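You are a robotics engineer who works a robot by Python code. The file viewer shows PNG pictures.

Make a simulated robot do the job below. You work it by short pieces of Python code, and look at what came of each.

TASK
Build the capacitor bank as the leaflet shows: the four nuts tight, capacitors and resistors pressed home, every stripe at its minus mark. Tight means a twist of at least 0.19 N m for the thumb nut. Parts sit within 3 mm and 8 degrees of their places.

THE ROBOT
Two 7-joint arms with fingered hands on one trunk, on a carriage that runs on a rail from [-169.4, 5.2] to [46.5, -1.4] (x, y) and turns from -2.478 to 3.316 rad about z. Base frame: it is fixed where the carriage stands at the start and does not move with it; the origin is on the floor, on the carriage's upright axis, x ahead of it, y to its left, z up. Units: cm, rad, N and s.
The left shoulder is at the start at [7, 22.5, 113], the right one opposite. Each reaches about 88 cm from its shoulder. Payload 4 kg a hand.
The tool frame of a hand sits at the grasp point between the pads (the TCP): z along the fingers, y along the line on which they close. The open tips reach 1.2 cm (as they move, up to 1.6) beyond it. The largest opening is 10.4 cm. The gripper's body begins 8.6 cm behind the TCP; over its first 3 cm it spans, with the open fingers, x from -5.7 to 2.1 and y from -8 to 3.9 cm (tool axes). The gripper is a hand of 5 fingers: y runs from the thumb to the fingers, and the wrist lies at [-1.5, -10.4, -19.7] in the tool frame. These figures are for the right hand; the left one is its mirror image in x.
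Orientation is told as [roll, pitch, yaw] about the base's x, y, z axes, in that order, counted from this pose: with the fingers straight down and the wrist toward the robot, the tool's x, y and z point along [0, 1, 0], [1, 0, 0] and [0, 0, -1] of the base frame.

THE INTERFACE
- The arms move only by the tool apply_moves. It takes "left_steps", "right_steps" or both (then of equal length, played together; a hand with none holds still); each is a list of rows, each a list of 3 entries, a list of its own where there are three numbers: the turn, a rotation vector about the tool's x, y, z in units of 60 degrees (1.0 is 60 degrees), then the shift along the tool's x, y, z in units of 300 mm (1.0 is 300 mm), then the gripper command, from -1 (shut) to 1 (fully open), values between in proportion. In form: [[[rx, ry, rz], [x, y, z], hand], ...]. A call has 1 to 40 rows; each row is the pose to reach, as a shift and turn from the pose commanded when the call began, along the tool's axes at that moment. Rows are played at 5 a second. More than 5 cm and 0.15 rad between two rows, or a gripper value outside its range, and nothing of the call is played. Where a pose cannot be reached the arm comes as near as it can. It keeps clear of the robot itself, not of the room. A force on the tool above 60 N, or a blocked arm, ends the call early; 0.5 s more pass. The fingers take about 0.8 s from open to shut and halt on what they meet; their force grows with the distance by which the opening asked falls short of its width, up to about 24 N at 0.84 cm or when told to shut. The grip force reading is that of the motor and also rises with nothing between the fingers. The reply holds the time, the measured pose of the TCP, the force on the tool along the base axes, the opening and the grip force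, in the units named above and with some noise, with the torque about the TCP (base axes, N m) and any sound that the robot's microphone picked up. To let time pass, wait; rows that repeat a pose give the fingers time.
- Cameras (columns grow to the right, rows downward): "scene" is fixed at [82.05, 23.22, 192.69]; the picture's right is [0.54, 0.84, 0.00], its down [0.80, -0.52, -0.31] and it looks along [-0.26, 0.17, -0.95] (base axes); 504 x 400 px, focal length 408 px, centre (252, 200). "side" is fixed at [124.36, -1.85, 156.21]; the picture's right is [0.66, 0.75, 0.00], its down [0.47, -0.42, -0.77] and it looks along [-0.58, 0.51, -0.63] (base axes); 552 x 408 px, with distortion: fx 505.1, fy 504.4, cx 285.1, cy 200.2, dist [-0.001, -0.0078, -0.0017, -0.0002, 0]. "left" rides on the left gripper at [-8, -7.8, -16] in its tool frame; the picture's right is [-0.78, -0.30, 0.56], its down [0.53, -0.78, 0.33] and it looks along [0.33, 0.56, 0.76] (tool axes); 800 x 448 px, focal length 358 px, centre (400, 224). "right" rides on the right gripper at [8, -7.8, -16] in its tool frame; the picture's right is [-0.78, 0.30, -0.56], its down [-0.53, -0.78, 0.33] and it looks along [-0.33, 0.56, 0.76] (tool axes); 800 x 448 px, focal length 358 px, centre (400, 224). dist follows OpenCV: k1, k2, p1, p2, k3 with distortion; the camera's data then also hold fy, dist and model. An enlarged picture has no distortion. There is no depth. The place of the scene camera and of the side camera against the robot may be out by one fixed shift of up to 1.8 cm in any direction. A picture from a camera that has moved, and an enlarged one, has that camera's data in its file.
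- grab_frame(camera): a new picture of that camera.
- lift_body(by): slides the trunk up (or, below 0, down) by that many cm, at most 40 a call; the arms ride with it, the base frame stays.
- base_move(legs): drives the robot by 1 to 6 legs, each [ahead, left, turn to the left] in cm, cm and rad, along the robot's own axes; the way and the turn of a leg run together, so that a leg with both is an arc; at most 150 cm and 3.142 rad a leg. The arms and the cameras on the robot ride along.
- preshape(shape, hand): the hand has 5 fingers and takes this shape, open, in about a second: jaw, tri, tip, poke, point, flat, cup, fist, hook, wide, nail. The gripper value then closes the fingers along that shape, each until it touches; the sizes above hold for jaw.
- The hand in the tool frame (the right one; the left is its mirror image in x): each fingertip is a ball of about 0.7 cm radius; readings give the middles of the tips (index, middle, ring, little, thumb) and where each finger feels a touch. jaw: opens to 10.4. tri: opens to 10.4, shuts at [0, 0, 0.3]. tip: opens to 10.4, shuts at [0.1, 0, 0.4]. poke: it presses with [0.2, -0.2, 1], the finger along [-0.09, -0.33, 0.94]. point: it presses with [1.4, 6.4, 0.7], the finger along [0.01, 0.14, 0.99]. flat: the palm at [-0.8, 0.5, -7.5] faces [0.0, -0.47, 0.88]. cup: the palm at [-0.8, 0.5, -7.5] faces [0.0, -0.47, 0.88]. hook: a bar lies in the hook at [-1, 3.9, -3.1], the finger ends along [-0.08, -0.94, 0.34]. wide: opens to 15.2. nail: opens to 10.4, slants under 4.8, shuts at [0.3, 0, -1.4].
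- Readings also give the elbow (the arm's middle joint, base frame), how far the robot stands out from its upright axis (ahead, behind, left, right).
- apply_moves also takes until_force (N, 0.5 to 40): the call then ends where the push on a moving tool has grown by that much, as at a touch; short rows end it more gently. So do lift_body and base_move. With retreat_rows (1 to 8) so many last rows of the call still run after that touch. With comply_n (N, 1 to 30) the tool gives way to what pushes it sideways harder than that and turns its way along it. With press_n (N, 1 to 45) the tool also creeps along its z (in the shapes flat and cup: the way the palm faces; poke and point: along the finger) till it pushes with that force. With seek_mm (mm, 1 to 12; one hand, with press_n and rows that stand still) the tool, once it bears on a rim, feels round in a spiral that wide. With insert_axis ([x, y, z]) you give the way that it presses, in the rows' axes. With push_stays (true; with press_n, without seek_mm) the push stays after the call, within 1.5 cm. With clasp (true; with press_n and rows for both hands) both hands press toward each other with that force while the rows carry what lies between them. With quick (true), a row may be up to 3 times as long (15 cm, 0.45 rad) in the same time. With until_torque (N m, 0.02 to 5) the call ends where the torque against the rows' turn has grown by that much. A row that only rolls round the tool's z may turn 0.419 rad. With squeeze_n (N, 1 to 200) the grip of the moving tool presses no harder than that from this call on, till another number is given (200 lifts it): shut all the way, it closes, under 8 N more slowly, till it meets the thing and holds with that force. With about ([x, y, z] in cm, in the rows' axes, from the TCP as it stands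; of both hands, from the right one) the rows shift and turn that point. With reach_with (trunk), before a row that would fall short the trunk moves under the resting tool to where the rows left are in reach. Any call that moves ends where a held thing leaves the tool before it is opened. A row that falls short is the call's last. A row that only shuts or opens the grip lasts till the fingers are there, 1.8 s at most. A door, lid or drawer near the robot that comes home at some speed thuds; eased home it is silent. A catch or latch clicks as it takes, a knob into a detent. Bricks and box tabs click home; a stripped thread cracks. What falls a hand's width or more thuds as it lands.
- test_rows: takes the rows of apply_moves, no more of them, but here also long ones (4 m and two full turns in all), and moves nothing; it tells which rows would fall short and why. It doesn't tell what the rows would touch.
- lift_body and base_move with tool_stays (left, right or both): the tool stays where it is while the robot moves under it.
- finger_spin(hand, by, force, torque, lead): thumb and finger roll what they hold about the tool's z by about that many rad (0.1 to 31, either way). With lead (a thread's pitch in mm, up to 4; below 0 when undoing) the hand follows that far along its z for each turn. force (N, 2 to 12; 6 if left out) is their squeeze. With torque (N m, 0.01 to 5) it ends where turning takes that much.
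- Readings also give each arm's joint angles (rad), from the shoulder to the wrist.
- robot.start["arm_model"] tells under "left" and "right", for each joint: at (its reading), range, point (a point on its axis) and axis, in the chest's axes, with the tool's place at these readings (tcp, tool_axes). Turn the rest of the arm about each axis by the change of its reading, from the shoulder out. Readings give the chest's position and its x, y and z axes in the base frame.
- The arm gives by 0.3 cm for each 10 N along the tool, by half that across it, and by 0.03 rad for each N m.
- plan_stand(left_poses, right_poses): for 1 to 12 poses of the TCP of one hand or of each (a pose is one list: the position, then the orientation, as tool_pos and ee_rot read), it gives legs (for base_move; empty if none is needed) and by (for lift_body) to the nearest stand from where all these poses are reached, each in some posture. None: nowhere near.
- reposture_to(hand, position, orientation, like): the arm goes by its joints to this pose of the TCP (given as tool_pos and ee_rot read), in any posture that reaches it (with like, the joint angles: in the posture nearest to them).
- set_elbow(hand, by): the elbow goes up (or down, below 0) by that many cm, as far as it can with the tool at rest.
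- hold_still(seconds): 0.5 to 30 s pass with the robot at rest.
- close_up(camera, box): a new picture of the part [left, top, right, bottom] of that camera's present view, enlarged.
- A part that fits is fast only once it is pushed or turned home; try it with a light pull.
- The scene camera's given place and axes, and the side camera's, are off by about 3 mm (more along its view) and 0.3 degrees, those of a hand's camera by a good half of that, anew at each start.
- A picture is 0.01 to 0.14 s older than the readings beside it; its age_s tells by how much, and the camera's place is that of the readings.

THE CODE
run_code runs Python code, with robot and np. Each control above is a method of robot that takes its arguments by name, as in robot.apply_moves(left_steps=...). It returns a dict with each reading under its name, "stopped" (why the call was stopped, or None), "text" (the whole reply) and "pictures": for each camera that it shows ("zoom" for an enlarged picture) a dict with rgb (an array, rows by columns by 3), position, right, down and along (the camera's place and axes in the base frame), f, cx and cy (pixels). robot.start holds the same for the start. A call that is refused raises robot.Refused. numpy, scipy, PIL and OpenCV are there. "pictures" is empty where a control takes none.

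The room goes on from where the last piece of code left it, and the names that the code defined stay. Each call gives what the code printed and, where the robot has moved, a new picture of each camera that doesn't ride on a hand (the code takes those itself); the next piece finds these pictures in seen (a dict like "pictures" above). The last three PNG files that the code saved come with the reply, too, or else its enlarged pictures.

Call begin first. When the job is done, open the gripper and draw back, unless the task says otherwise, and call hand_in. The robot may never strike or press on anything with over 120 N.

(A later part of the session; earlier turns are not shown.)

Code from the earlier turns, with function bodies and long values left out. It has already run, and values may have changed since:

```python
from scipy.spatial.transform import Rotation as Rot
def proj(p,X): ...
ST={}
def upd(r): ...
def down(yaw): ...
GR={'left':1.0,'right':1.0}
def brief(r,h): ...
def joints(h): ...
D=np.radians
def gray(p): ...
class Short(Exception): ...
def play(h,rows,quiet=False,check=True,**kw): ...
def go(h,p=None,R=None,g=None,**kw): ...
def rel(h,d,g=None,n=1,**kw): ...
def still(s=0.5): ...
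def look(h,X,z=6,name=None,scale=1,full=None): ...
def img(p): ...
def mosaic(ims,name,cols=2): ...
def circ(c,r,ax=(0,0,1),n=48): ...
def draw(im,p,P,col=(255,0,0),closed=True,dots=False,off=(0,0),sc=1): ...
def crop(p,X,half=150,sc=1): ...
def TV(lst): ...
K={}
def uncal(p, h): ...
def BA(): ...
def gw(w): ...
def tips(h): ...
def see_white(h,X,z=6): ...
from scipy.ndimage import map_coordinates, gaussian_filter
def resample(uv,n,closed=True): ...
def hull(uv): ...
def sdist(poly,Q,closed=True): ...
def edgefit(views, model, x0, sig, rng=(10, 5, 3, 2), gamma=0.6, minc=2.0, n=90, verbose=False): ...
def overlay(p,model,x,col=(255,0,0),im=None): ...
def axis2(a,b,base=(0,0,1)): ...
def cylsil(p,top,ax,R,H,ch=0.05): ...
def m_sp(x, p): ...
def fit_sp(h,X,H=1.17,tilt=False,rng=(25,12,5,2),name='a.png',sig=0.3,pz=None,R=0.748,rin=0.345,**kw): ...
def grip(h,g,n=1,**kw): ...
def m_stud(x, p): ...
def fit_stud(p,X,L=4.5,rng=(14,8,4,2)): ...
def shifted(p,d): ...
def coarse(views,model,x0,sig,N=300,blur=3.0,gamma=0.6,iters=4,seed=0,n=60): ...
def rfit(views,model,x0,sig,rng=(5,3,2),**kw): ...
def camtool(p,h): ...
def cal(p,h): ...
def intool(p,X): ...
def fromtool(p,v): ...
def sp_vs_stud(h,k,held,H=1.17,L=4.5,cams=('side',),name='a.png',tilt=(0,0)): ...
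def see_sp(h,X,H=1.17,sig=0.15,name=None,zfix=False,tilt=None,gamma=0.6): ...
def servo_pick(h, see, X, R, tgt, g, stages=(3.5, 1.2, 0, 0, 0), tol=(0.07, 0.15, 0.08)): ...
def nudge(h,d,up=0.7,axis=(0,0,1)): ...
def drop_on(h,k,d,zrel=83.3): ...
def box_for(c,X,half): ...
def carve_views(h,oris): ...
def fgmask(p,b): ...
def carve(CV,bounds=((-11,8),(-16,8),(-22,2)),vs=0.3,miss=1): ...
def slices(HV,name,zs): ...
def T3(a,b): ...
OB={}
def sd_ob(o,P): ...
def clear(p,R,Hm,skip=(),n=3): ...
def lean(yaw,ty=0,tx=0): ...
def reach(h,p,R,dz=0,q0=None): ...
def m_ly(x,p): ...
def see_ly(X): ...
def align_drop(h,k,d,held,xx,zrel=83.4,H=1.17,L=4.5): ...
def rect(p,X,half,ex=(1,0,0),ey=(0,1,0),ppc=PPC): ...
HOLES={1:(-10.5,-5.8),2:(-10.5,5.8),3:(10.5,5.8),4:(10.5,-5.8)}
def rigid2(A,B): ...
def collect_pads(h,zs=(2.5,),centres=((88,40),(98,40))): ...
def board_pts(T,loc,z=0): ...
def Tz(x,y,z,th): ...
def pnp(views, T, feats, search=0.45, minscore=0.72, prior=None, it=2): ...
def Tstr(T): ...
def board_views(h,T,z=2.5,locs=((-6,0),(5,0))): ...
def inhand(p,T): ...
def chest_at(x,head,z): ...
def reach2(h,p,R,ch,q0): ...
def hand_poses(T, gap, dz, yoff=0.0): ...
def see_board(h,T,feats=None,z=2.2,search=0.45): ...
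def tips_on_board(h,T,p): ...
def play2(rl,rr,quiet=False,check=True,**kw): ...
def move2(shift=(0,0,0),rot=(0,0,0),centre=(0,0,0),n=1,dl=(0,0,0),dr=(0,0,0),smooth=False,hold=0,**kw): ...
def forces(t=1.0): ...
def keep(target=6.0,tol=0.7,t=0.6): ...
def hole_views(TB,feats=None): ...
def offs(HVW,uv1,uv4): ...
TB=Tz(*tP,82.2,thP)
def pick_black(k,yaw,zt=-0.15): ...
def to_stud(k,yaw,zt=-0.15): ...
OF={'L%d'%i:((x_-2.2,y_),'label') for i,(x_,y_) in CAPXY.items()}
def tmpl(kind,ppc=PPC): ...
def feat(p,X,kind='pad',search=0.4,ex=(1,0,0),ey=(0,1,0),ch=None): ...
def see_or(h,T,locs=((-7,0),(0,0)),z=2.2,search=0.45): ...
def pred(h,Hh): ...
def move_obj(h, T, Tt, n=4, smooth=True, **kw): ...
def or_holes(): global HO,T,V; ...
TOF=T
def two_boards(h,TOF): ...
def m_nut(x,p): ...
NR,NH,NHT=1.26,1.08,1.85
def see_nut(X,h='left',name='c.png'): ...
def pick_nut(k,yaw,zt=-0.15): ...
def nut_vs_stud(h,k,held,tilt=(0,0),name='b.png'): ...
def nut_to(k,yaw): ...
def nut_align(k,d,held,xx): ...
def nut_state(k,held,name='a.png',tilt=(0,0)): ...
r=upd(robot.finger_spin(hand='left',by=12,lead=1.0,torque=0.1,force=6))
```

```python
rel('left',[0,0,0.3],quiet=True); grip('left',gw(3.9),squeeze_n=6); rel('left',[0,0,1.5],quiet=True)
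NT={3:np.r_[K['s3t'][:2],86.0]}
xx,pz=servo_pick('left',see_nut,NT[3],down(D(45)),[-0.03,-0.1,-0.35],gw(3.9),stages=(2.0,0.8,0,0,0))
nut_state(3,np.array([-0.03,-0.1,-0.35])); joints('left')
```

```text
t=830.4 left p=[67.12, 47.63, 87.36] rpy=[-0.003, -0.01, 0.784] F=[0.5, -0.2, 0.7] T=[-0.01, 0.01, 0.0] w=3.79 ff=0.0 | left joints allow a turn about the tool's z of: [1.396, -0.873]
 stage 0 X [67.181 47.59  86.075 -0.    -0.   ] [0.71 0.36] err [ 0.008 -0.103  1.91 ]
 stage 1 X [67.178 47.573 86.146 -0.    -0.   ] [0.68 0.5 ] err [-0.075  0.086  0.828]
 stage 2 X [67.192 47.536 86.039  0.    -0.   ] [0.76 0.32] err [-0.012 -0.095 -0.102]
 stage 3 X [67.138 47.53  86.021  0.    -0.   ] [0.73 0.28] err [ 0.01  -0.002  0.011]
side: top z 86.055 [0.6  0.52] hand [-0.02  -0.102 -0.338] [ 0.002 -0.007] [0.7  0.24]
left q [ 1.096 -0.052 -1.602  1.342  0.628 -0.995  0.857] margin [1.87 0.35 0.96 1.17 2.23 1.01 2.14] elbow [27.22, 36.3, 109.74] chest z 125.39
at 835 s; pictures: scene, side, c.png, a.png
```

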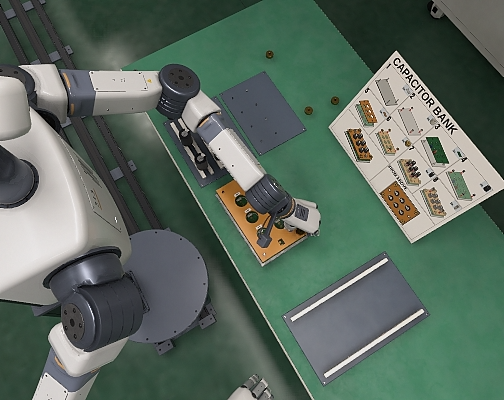

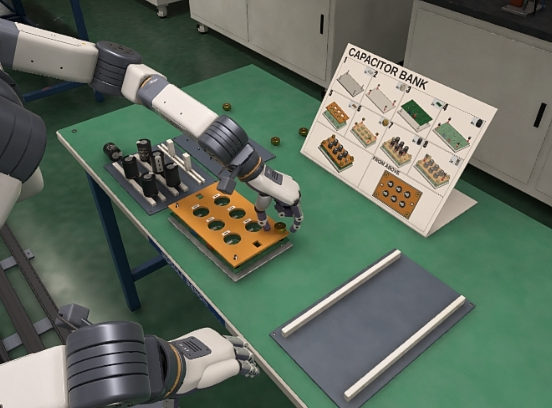

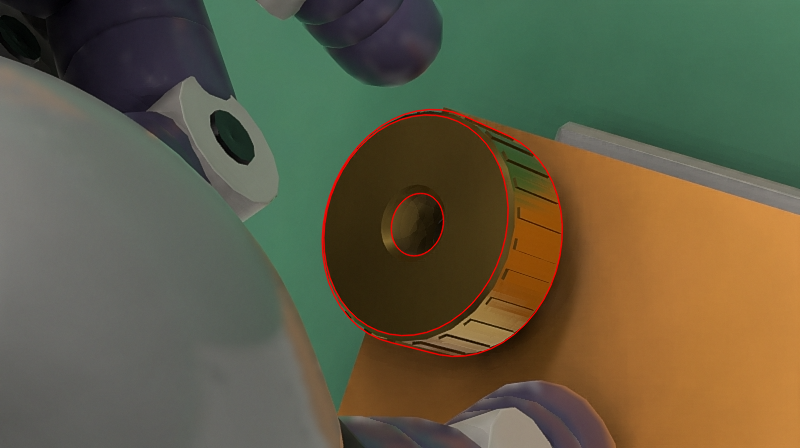

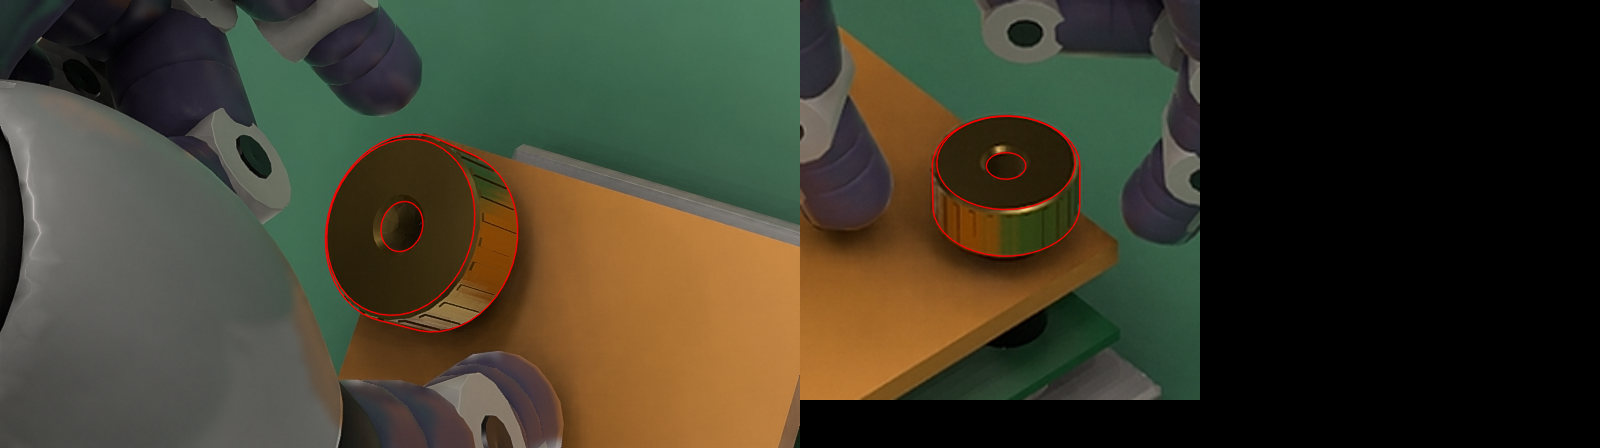

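```python
def tq(h='left',n=3):
    L=[];F=[]
    for i in range(n):
        r=still(0.5); L.append(r[h+'_torque']); F.append(r[h+'_mean force'])
    return np.mean(L,0),np.mean(F,0)
def knurl(h,X,ret=False):
    pz=look(h,X,z=5); xx,q=edgefit([pz],m_nut,np.r_[fromtool(pz,KH),0,0,NR,NH,0.335],[0.1,0.1,0.03,1e-4,1e-4,1e-4,1e-4,1e-4],rng=(12,6,3,2))
    c=xx[:3]; a0=np.arctan2(*(pz['position']-c)[[1,0]]); a=a0+np.radians(np.arange(-20,50,0.25)); zs=np.linspace(0.25,0.7,10)
    P=c+np.stack([np.outer(np.ones(10),NR*np.cos(a)),np.outer(np.ones(10),NR*np.sin(a)),-np.outer(zs,np.ones(len(a)))],-1); uv=proj(pz,P)-0.5
    g=map_coordinates(gray(pz),[uv[...,1],uv[...,0]],order=1).mean(0); g=np.log(g+5); g=gaussian_filter(g,8)-g; g=np.maximum(g,0)*np.hanning(len(g))
    if ret: return a,g,pz,xx
    z=(g*np.exp(1j*24*a)).sum(); return np.degrees(np.angle(z)/24),abs(z)/g.sum()
KH=np.array([-0.02,-0.1,-0.34])
a,g,pz,xx=knurl('left',NT[3],True)
print([(n,round(abs((g*np.exp(1j*n*a)).sum())/g.sum(),2)) for n in range(16,40,2)]); print(knurl('left',NT[3]))
def twist(h,ang,n=1,about=None,**kw):
    about=KH if about is None else about; rows=[]
    for i in range(1,n+1):
        Q=Rot.from_rotvec([0,0,ang*i/n]).as_matrix(); s=about-Q@about
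        rows.append([[0,0,ang*i/n/(np.pi/3)],(s/30).tolist(),GR[h]])
    return play(h,rows,**kw)
r=grip('left',-1,squeeze_n=7,quiet=True); r=grip('left',-1,squeeze_n=200,n=4); print(tq(),knurl('left',NT[3]))
for i in range(6):
    r=twist('left',0.07,quiet=True); t_,f_=tq(); print(i,'yaw %.3f'%ST['left_ee_rot'][2],t_,f_,'w',ST['left_gripper_width'],ST['left_finger_force'],'z',ST['left_tool_pos'][2],knurl('left',NT[3]),[l for l in ST['text'].split('\n') if 'touch' in l])
    if abs(t_[2])>0.22 or f_[2]>8: break
look('left',NT[3],z=4,name='a.png')
```

```text
[(16, np.float64(0.35)), (18, np.float64(0.53)), (20, np.float64(0.66)), (22, np.float64(0.75)), (24, np.float64(0.82)), (26, np.float64(0.84)), (28, np.float64(0.77)), (30, np.float64(0.59)), (32, np.float64(0.35)), (34, np.float64(0.13)), (36, np.float64(0.04)), (38, np.float64(0.09))]
(np.float64(4.592353660961843), np.float64(0.8277199725528661))
t=838.0 left p=[67.13, 47.48, 85.83] rpy=[0.004, 0.0, 0.784] F=[1.9, -2.0, 0.4] T=[0.01, -0.04, 0.04] w=1.77 ff=23.8 | left_touch: [[-0.08, 1.17, 0.42], -, -, -, [-0.11, -1.2, 0.18]] / left joints allow a turn about the tool's z of: [1.396, -0.873]
(array([ 0.013, -0.007,  0.083]), array([ 1.97, -1.65, -0.38])) (np.float64(3.124179805997665), np.float64(0.7599125247449333))
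0 yaw 0.725 [ 0.    -0.033  0.107] [ 1.09  -3.127 -0.267] w 1.68 24.4 z 85.8 (np.float64(2.3010400274245253), np.float64(0.7399138305161048)) ['left_touch: [[-0.11, 1.04, 0.44], -, -, -, [0.02, -1.31, 0.36]]']
1 yaw 0.649 [ 0.02  -0.02   0.113] [ 2.63  -4.777 -0.113] w 1.69 24.2 z 85.72 (np.float64(-5.45710048642058), np.float64(0.7918750856123782)) ['left_touch: [[-0.07, 1.12, 0.37], -, -, -, [0.15, -1.26, 0.29]]']
2 yaw 0.582 [ 0.02  -0.03   0.113] [ 3.873 -2.653 -0.043] w 1.7 23.6 z 85.7 (np.float64(3.5992603582101115), np.float64(0.836726822944966)) ['left_touch: [[-0.14, 1.06, 0.4], -, -, -, [0.1, -1.17, 0.32]]']
3 yaw 0.508 [-0.013 -0.003  0.15 ] [ 2.35  -4.357 -0.157] w 1.75 24.2 z 85.69 (np.float64(2.215915268492581), np.float64(0.7986162957215961)) ['left_touch: [[-0.02, 1.08, 0.44], -, -, -, [0.12, -1.37, 0.18]]']
4 yaw 0.439 [-0.003  0.02   0.117] [ 0.953 -3.607 -0.163] w 1.7 24.6 z 85.72 (np.float64(-0.5575713342982441), np.float64(0.8001948082664383)) ['left_touch: [[-0.15, 1.1, 0.4], -, -, -, [0.03, -1.41, 0.3]]']
5 yaw 0.372 [ 0.013 -0.017  0.16 ] [ 1.133 -3.847  0.093] w 1.71 23.8 z 85.72 (np.float64(-2.9920626369218173), np.float64(0.7722514757591102)) ['left_touch: [[-0.1, 1.08, 0.39], -, -, -, [0.0, -1.32, 0.33]]']
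at 852 s; pictures: scene, side, a.png
```

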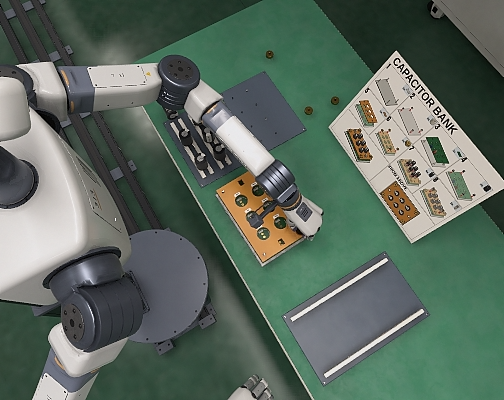

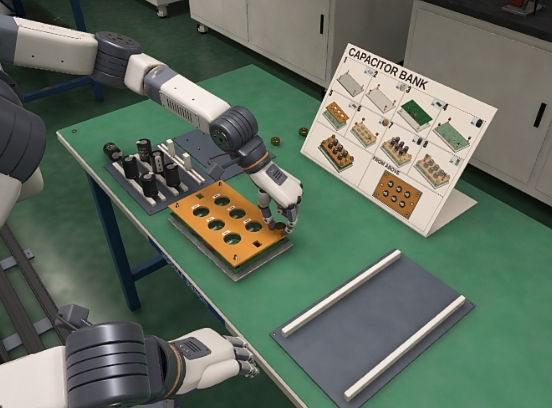

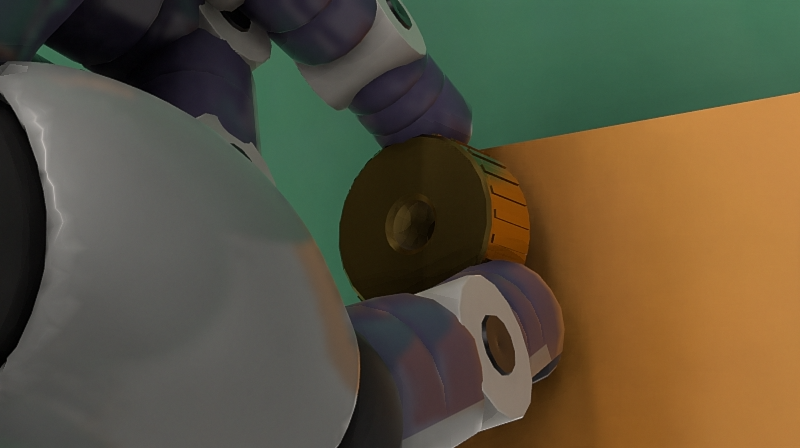

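```python
def stroke(k,y0,y1,target=0.25,h='left',regrip=True,step=0.1):
    global KH
    if regrip:
        grip(h,gw(3.9),squeeze_n=7,quiet=True)
        xx,pz=servo_pick(h,lambda X:see_nut(X,h),NT[k],down(D(y0)),[-0.03,-0.17,-0.35],gw(3.9),stages=(0.3,0,0,0),tol=(0.08,0.08,0.1))
        KH=intool(pz,xx[:3])
        grip(h,-1,squeeze_n=7,quiet=True); grip(h,-1,squeeze_n=200,n=3,quiet=True)
    log=[]
    while ST[h+'_ee_rot'][2]>D(y1):
        r=twist(h,step,n=2,quiet=True); t_,f_=tq(h)
        if t_[2]>target-0.03: t2,f2=tq(h,5); t_=(3*t_+5*t2)/8
        print(' yaw %.2f'%ST[h+'_ee_rot'][2],'Tz %.3f'%t_[2],f_.round(1),'w',ST[h+'_gripper_width'],ST[h+'_finger_force'],'z',ST[h+'_tool_pos'][2],'knurl %.1f'%knurl(h,NT[k])[0],[l[12:] for l in ST['text'].split('\n') if 'touch' in l])
        if t_[2]>=target: return True
        if f_[2]>8 or ST[h+'_gripper_width']<1.0 or np.hypot(*f_[:2])>9: return None
    return False
res_=stroke(3,0,0,regrip=False); print(res_)
if res_ is False: res_=stroke(3,55,0); print(res_)
pC=look('scene',TB[0],z=3.2,name='a.png',scale=2); print(Tstr(pnp([pC],TOF,OF,prior=[1,1,1e-3,1e-4,1e-4,0.1])[0]))
```

```text
yaw 0.27 Tz 0.147 [ 1.2 -4.1 -0.3] w 1.71 24.0 z 85.68 knurl 6.2 ['[[-0.19, 1.11, 0.34], -, -, -, [0.0, -1.29, 0.33]]']
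 yaw 0.17 Tz 0.173 [-0.3 -5.4 -0. ] w 1.71 23.7 z 85.79 knurl 5.4 ['[[-0.13, 1.1, 0.43], -, -, -, [0.05, -1.34, 0.24]]']
 yaw 0.07 Tz 0.183 [-1.7 -4.6  0.2] w 1.7 24.1 z 85.79 knurl -1.9 ['[[-0.13, 1.12, 0.36], -, -, -, [0.14, -1.3, 0.21]]']
 yaw -0.04 Tz 0.040 [-6.4 -9.4  2.2] w 0.01 23.7 z 85.84 knurl -4.2 []
None
[56.7   42.314 84.234] rot(deg) [-0.073  0.018  2.326]
at 861 s; pictures: scene, side, a.png
```

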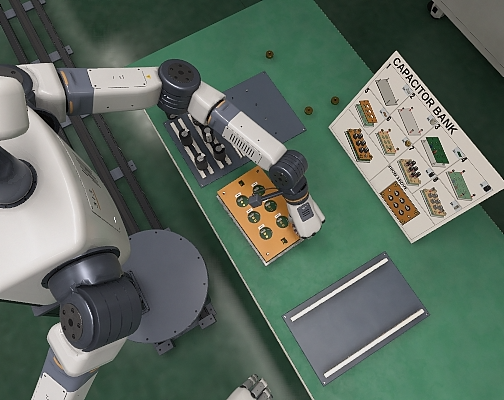

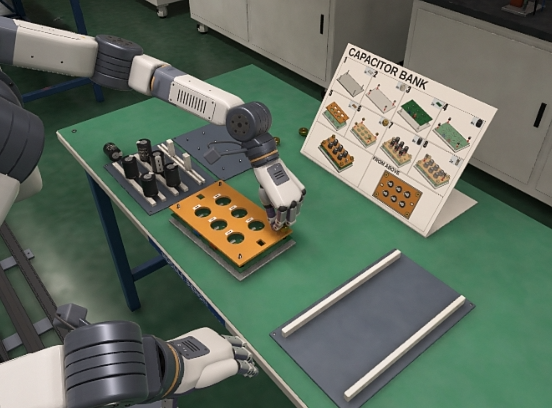

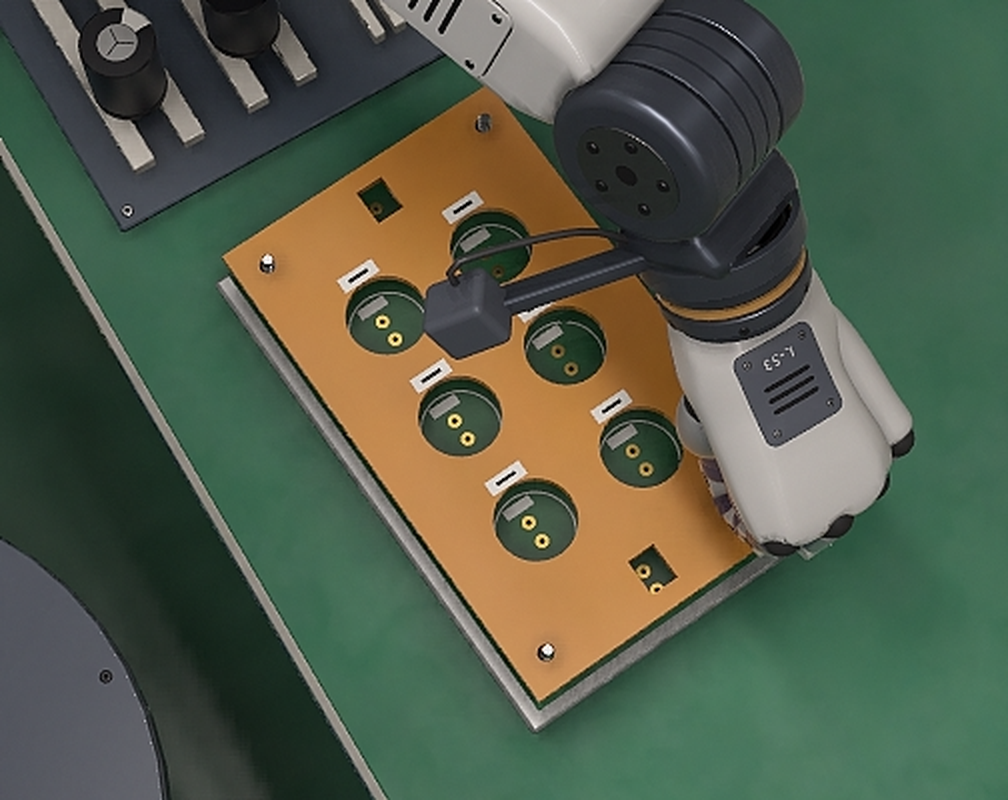

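```python
f=np.array([-6.4,-9.4,0]); f/=np.linalg.norm(f)
r=rel('left',f*0.7,n=3); r=rel('left',[0,0,3],n=4); grip('left',gw(3.9),squeeze_n=7,quiet=True)
go('left',[55,52,96],down(D(45)),quiet=True); still()
To,Tg,V=two_boards('left',Tz(56.7,42.3,84.23,D(2.3)))
pS=look('side',TB[0]+[0,0,1],z=3.2,name='a.png',scale=2); pC=look('scene',TB[0],z=3.2)
T,obs,e=pnp([pS,pC],To,OF,prior=[1,1,0.05,1e-3,1e-3,0.1]); print(Tstr(T),len(obs),e)
```

```text
t=862.7 left p=[66.38, 46.85, 85.68] rpy=[0.001, 0.004, -0.035] F=[-2.9, -5.0, 1.2] T=[-0.02, 0.0, 0.03] w=0.01 ff=23.8 STOP:stopped in row 3 (left hand): the held thing left the tool; the commanded pose is now the measured one | left joints allow a turn about the tool's z of: [0.698, -1.745] / stopped in row 3 (left hand): the held thing left the tool; the commanded pose is now the measured one
t=863.9 left p=[66.53, 47.08, 88.65] rpy=[0.003, 0.001, -0.035] F=[0.1, -0.1, -0.2] T=[0.0, 0.0, 0.02] w=0.01 ff=23.9 | left joints allow a turn about the tool's z of: [0.698, -1.745]
orange [56.782 42.263 84.378] rot(deg) [-0.142  0.133  2.336] 5 0.0014655114676672258
green [56.837 42.279 82.27 ] rot(deg) [-0.133  0.133  2.324] ['p2a', 'p2b', 'p3a', 'p4a', 'p4b', 'p5a', 'p5b', 'p2b', 'p3a', 'p3b', 'p5a', 'p5b', 'p6a', 'p6b'] 0.0014124686066750102
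green in orange [ 0.06   0.018 -2.108] [ 0.008 -0.    -0.011]
[56.739 42.275 84.407] rot(deg) [-0.162  0.055  2.336] 12 0.01408801197879135
at 868 s; pictures: scene, side, a.png
```

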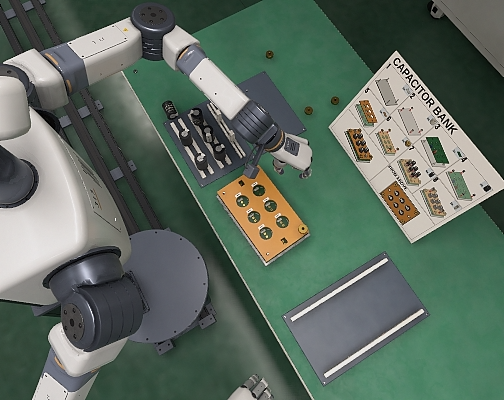

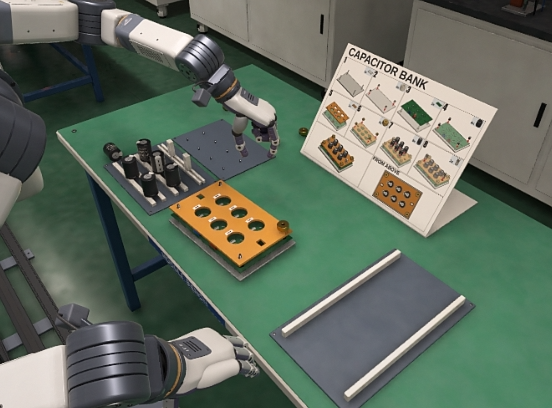

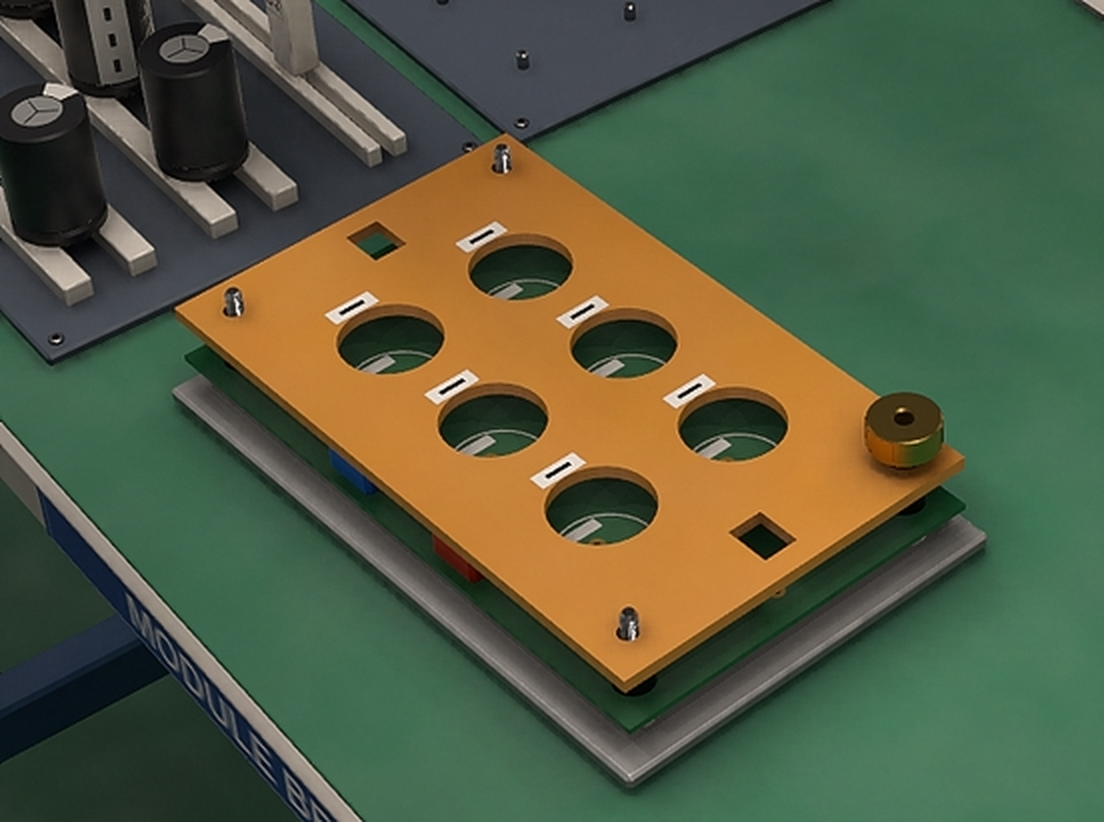

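```python
def update_studs(To,done=()):
    for k in range(1,5):
        X=board_pts(To,np.array(HOLES[k])+[0.07,0])[0]; X[2]=85.31
        vs=[crop(look(c,X),X,66,3) for c in('side','scene')]
        if k in done:
            xs,q=rfit(vs,m_nut,np.r_[X[:2],86.03,0,0,NR,NH,0.335],[0.1,0.1,0.1,1e-4,1e-4,1e-4,1e-4,1e-4],N=100)
        else:
            xs,q=rfit(vs,m_stud,np.r_[X,0.205,0.294,0.22,1.1],[0.1,0.1,0.05,1e-4,1e-4,1e-4,1e-4],N=100)
        print(k,X,xs[:3],q); K['s%dt'%k]=np.r_[xs[:2],85.31]; NT[k]=np.r_[xs[:2],86.03]; OB['s%d'%k]=('cyl',xs[:2],1.3 if k in done else 0.3,86.1 if k in done else 85.3)
TOF=(np.array([56.74,42.28,84.23]),Rot.from_euler('z',D(2.33)).as_matrix())
update_studs(TOF,(3,))
pick_nut('n3',70,zt=-0.35); d,held,xx=nut_to(1,45)
```

```text
1 [46.554 36.061 85.31 ] [46.619 36.1   85.366] [0.4 0.5]
2 [46.083 47.651 85.31 ] [46.094 47.653 85.328] [0.23 0.37]
3 [67.065 48.505 85.31 ] [67.013 48.51  86.026] [0.5  0.56]
4 [67.537 36.915 85.31 ] [67.477 36.965 85.3  ] [0.37 0.56]
[(0.14, 'pegs', [-0.2, -3.1, 0.5]), (4.19, 'n4', [0.4, 3.8, -1.6]), (14.9, 'r1', [0.2, -14.7, -15.0])]
 stage 0 X [36.601 72.64  81.81   0.     0.   ] [0.69 0.21] err [0.235 0.024 3.529]
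 stage 1 X [36.52  72.439 81.849  0.    -0.   ] [0.75 0.27] err [ 0.009 -0.043  1.279]
 stage 2 X [36.514 72.45  81.729  0.    -0.   ] [0.73 0.31] err [0.053 0.018 0.043]
t=874.9 left p=[36.37, 72.61, 81.49] rpy=[-0.002, -0.001, 1.224] F=[0.5, 0.5, 0.2] T=[0.03, 0.0, 0.0] w=1.95 ff=3.9 | left_touch: [[0.09, 1.18, 0.37], -, -, -, [0.09, -1.38, 0.24]] / left joints allow a turn about the tool's z of: [0.175, -1.047]
t=880.4 left p=[46.71, 36.25, 89.64] rpy=[0.002, 0.003, 0.783] F=[-1.0, 0.8, -1.4] T=[-0.01, 0.01, 0.01] w=2.03 ff=6.1 | left_touch: [[0.09, 0.97, 0.45], -, -, -, [0.24, -1.36, 0.23]] / left joints allow a turn about the tool's z of: [4.014, -1.745]
left q [ 1.04   0.574 -1.634  2.232  0.461 -1.21   1.037] margin [1.93 0.98 0.93 0.28 2.4  0.8  1.96] elbow [6.26, 32.99, 110.0] chest z 125.31
stud [46.495 36.072 85.31 ] [0.55 0.56]
stud [46.564 36.104 85.31 ] [0.56 0.35]
nut [46.564 36.339 89.655 -0.015  0.017] [0.63 0.39] bottom-stud [-0.027  0.209  2.495] held [ 0.234 -0.204 -0.219]
at 881 s; pictures: scene, side, c.png, b.png
```

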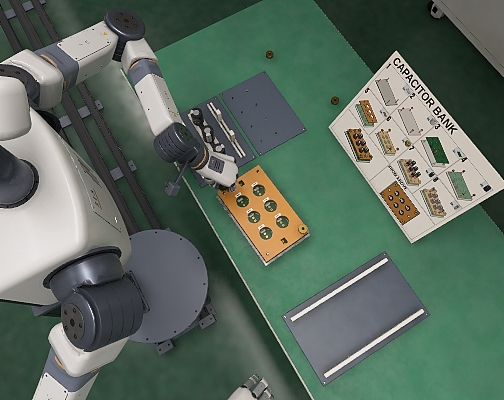

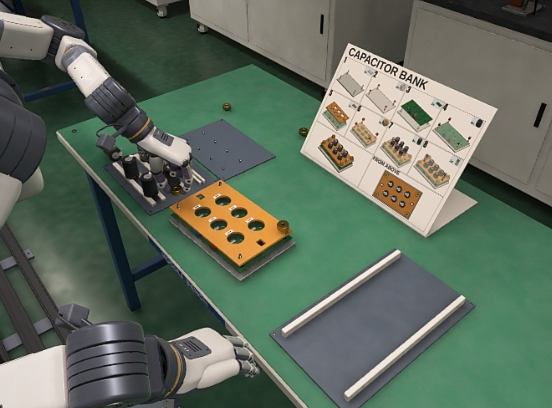

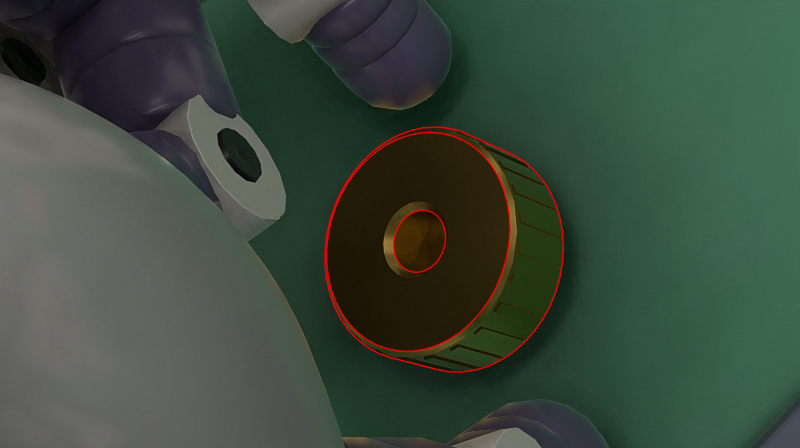

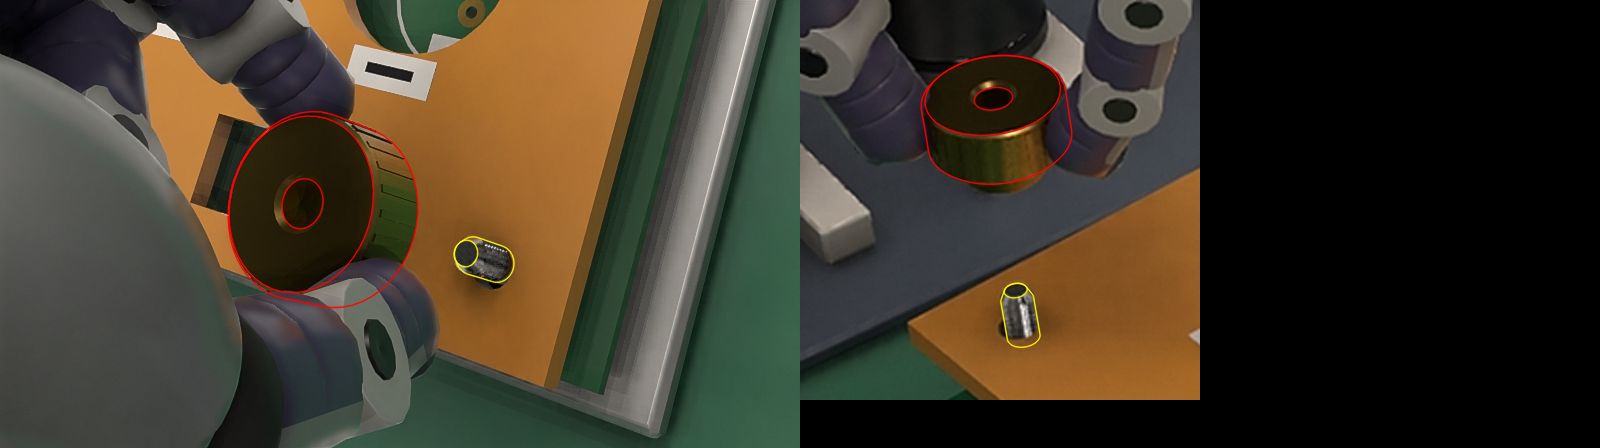

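```python
def nut_set(k,d,held,xx):
    d,held,xx=nut_align(k,d,held,xx)
    rel('left',[-d[0]*0.5,-d[1]*0.5,-(d[2]-0.3)],n=2,quiet=True)
    r=rel('left',[0,0,-1.25],n=12,until_force=2.5); r=still(1); print(r['left_mean force'])
    return nut_state(k,held)
z_,held=nut_set(1,d,held,xx)
```

```text
stud [46.659 35.966 85.31 ] [0.55 0.6 ]
stud [46.561 36.105 85.31 ] [0.57 0.35]
nut [46.622 36.144 89.461 -0.014  0.028] [0.66 0.35] bottom-stud [ 0.029 -0.008  2.301] held [ 0.224 -0.14  -0.113]
t=886.2 left p=[46.73, 35.94, 86.16] rpy=[0.001, 0.003, 0.782] F=[2.4, -1.0, -0.3] T=[-0.02, -0.06, 0.01] w=1.79 ff=6.1 STOP:stopped in row 12 (left hand): the force on the tool changed by as much as was asked; the commanded pose now lies on the row's line, as far along as the tool got | left_touch: [[0.02, 1.0, 0.32], -, -, -, [0.13, -1.29, 0.3]] / left joints allow a turn about the tool's z of: [0.873, -1.047] / stopped in row 12 (left hand): the force on the tool changed by as much as was asked; the commanded pose now lies on the row's line, as far along as the tool got
[2.09, -1.6, 0.9]
side: top z 86.443 [0.58 0.39] hand [ 0.273 -0.2   -0.088] [ 0.023 -0.003] [0.64 0.38]
at 887 s; pictures: scene, side, b.png, a.png
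```

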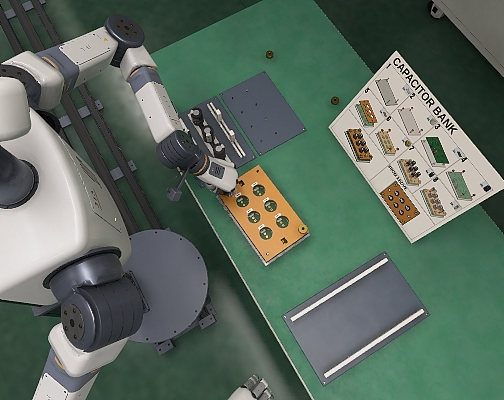

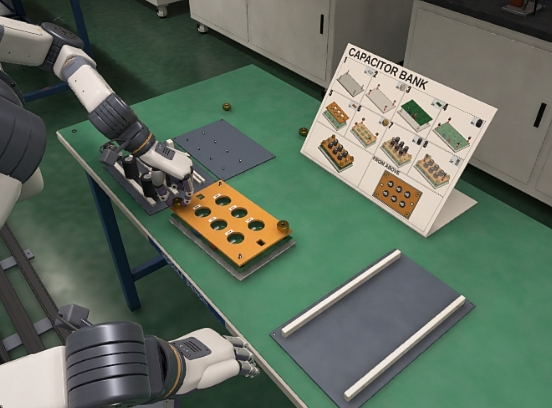

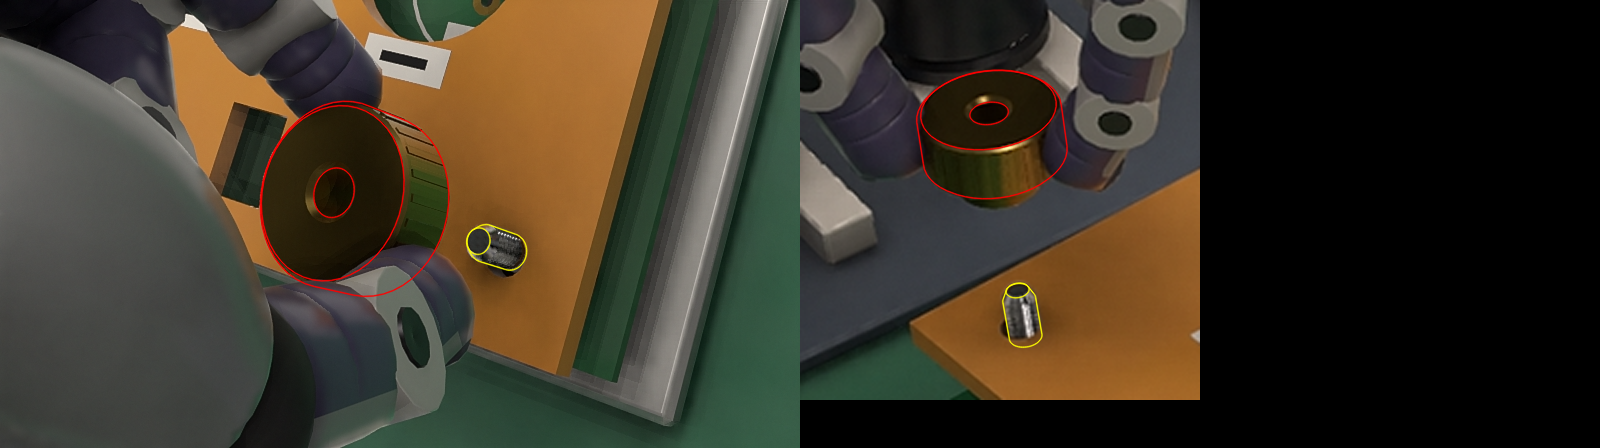

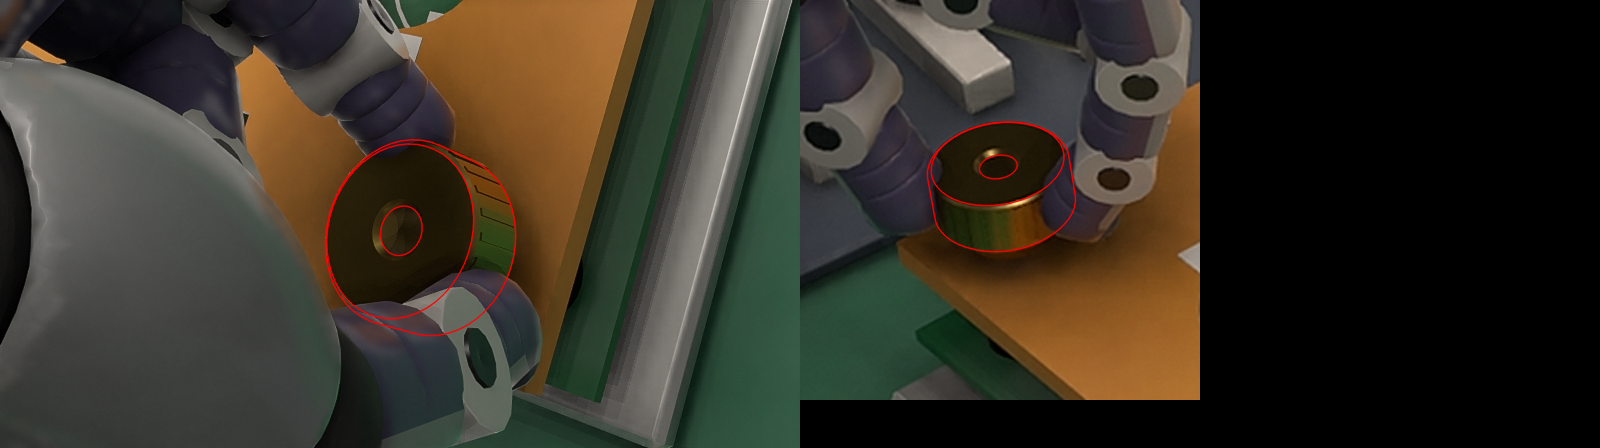

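```python
def nut_spin(k,yaw,z_):
    grip('left',gw(3.6),quiet=True)
    xx,pz=servo_pick('left',see_nut,np.r_[NT[k][:2],z_],down(D(yaw)),[-0.05,-0.15,-0.25],gw(3.6),stages=(0.3,0,0,0),tol=(0.08,0.12,0.1))
    for by in(14,7):
        r=upd(robot.finger_spin(hand='left',by=by,lead=1.0,torque=0.05,force=6)); brief(r,'left')
        z_,held=nut_state(k,np.array([-0.05,-0.15,-0.2]))
        if r['stopped']: break
    return z_
z_=nut_spin(1,45,z_)
```

```text
stage 0 X [46.588 35.908 86.48   0.    -0.   ] [0.76 0.32] err [ 0.087 -0.173  0.382]
 stage 1 X [46.583 35.997 86.449  0.    -0.   ] [0.71 0.32] err [-0.035  0.011 -0.038]
t=939.0 left p=[46.59, 36.16, 85.83] rpy=[0.004, -0.006, 0.785] F=[0.0, -0.2, -0.1] T=[-0.01, -0.01, 0.01] w=3.22 ff=0.1 | fingers rolled: 13.998 / strokes: 23
side: top z 86.122 [0.7  0.35] hand [-0.094 -0.147 -0.168] [ 0.003 -0.004] [0.7  0.31]
t=944.7 left p=[46.59, 36.17, 85.83] rpy=[0.004, -0.006, 0.785] F=[0.0, 0.1, 0.6] T=[0.0, -0.01, -0.01] w=2.62 ff=0.1 STOP:the twist at the wrist rose to the torque asked for | fingers rolled: 0.681 / strokes: 1 / stopped: the twist at the wrist rose to the torque asked for
side: top z 86.111 [0.75 0.41] hand [-0.111 -0.162 -0.168] [ 0.001 -0.003] [0.7 0.3]
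at 945 s; pictures: scene, side, c.png, a.png
```

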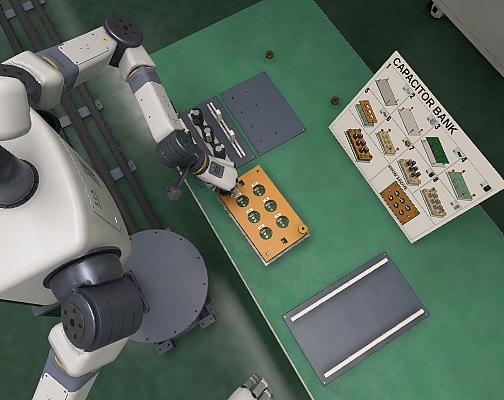

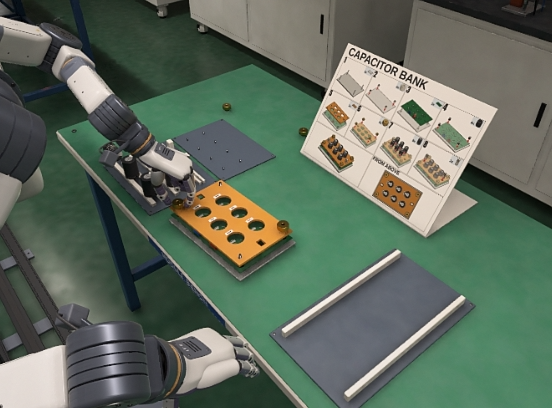

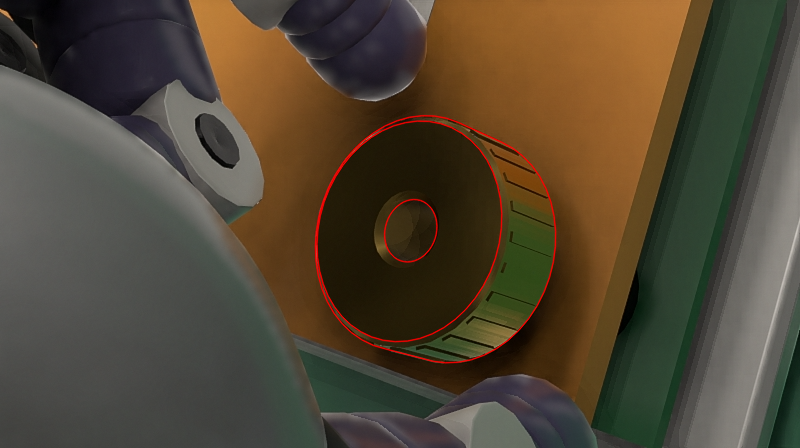

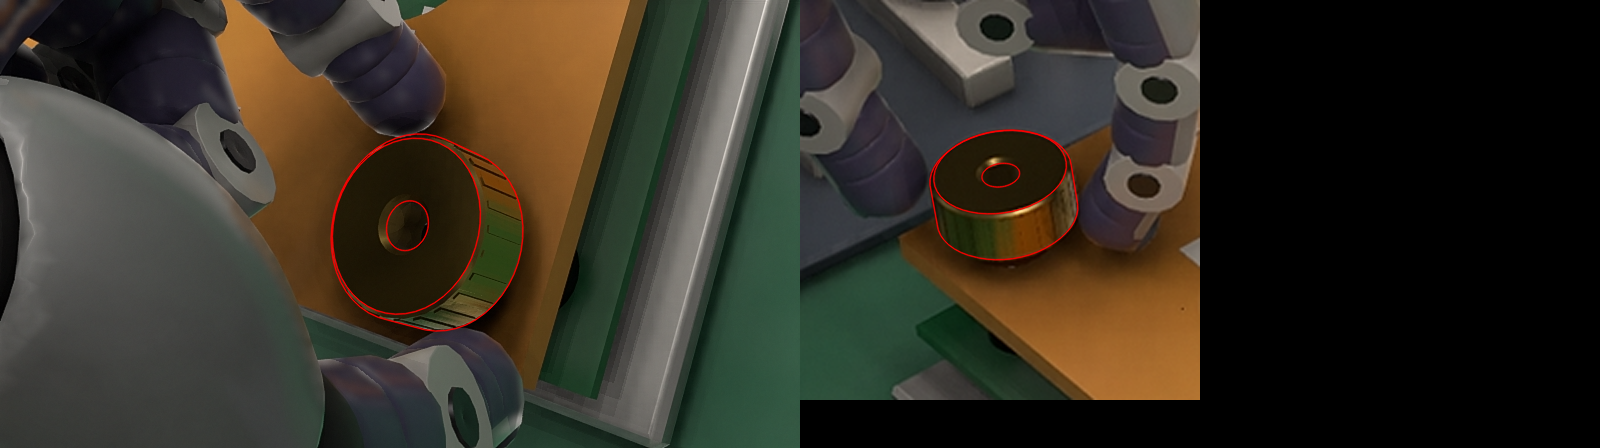

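```python
grip('left',gw(3.9),quiet=True); rel('left',[0,0,7],quiet=True)
OB['s1']=('cyl',NT[1][:2],1.3,86.1)
for yaw in(70,85,100): print(yaw,reach('left',K['n1'],lean(yaw),q0=ST['left_joint angles']),reach('left',K['n1']+[0,0,9],lean(yaw),q0=ST['left_joint angles']))
go('left',[30,55,95],down(D(65)),quiet=True)
pick_nut('n1',90,zt=-0.35); go('left',[35,55,93],down(D(55)),quiet=True); d,held,xx=nut_to(2,40)
```

```text
70 (0.6, array([ 1.05,  0.55, -1.15,  0.63,  1.45, -0.68, -0.4 ])) (0.86, array([ 1.16,  0.69, -1.2 ,  0.9 ,  1.37, -0.81, -0.18]))
85 (0.74, array([ 1.05,  0.59, -1.24,  0.78,  1.13, -0.65,  0.2 ])) (0.97, array([ 1.16,  0.71, -1.24,  1.01,  1.09, -0.83,  0.31]))
100 (0.8, array([ 1.04,  0.58, -1.24,  0.84,  0.81, -0.75,  0.68])) (1.02, array([ 1.15,  0.69, -1.24,  1.05,  0.86, -0.93,  0.71]))
[(3.0, 'pegs', [-0.8, -2.8, -0.4]), (17.69, 'r2', [-11.0, -11.0, -15.1]), (18.13, 'rack', [-0.1, -13.6, -14.3])]
 stage 0 X [12.633 73.751 81.85   0.    -0.   ] [0.71 0.24] err [ 0.061 -0.063  3.67 ]
 stage 1 X [12.702 73.789 81.861  0.    -0.   ] [0.75 0.32] err [-0.054 -0.016  1.2  ]
 stage 2 X [12.62  73.782 81.894  0.    -0.   ] [0.74 0.24] err [-0.     0.037  0.094]
 stage 3 X [12.737 73.829 81.915 -0.    -0.   ] [0.74 0.26] err [ 0.     0.028 -0.039]
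t=957.2 left p=[12.55, 73.86, 81.38] rpy=[-0.005, 0.002, 1.571] F=[-0.3, 0.7, -0.7] T=[0.0, -0.02, 0.0] w=2.23 ff=5.8 | left_touch: [[0.08, 1.2, 0.41], -, -, -, [0.12, -1.27, 0.27]] / left joints allow a turn about the tool's z of: [0.0, -1.047]
t=963.3 left p=[46.11, 47.89, 89.68] rpy=[0.002, 0.001, 0.695] F=[-0.6, -0.4, 0.2] T=[-0.01, -0.02, 0.02] w=1.97 ff=3.1 | left_touch: [[0.09, 1.18, 0.42], -, -, -, [0.06, -1.32, 0.29]] / left joints allow a turn about the tool's z of: [3.316, -2.443]
left q [ 1.143  0.581 -1.562  1.894  0.782 -0.925  0.653] margin [1.82 0.98 1.   0.62 2.08 1.08 2.35] elbow [6.36, 34.56, 113.11] chest z 125.39
stud [46.039 47.658 85.31 ] [0.62 0.51]
stud [46.066 47.678 85.31 ] [0.48 0.33]
nut [46.092 47.969 89.81  -0.017  0.007] [0.67 0.35] bottom-stud [0.029 0.305 2.65 ] held [ 0.177 -0.056 -0.198]
at 964 s; pictures: scene, side, c.png, b.png
```

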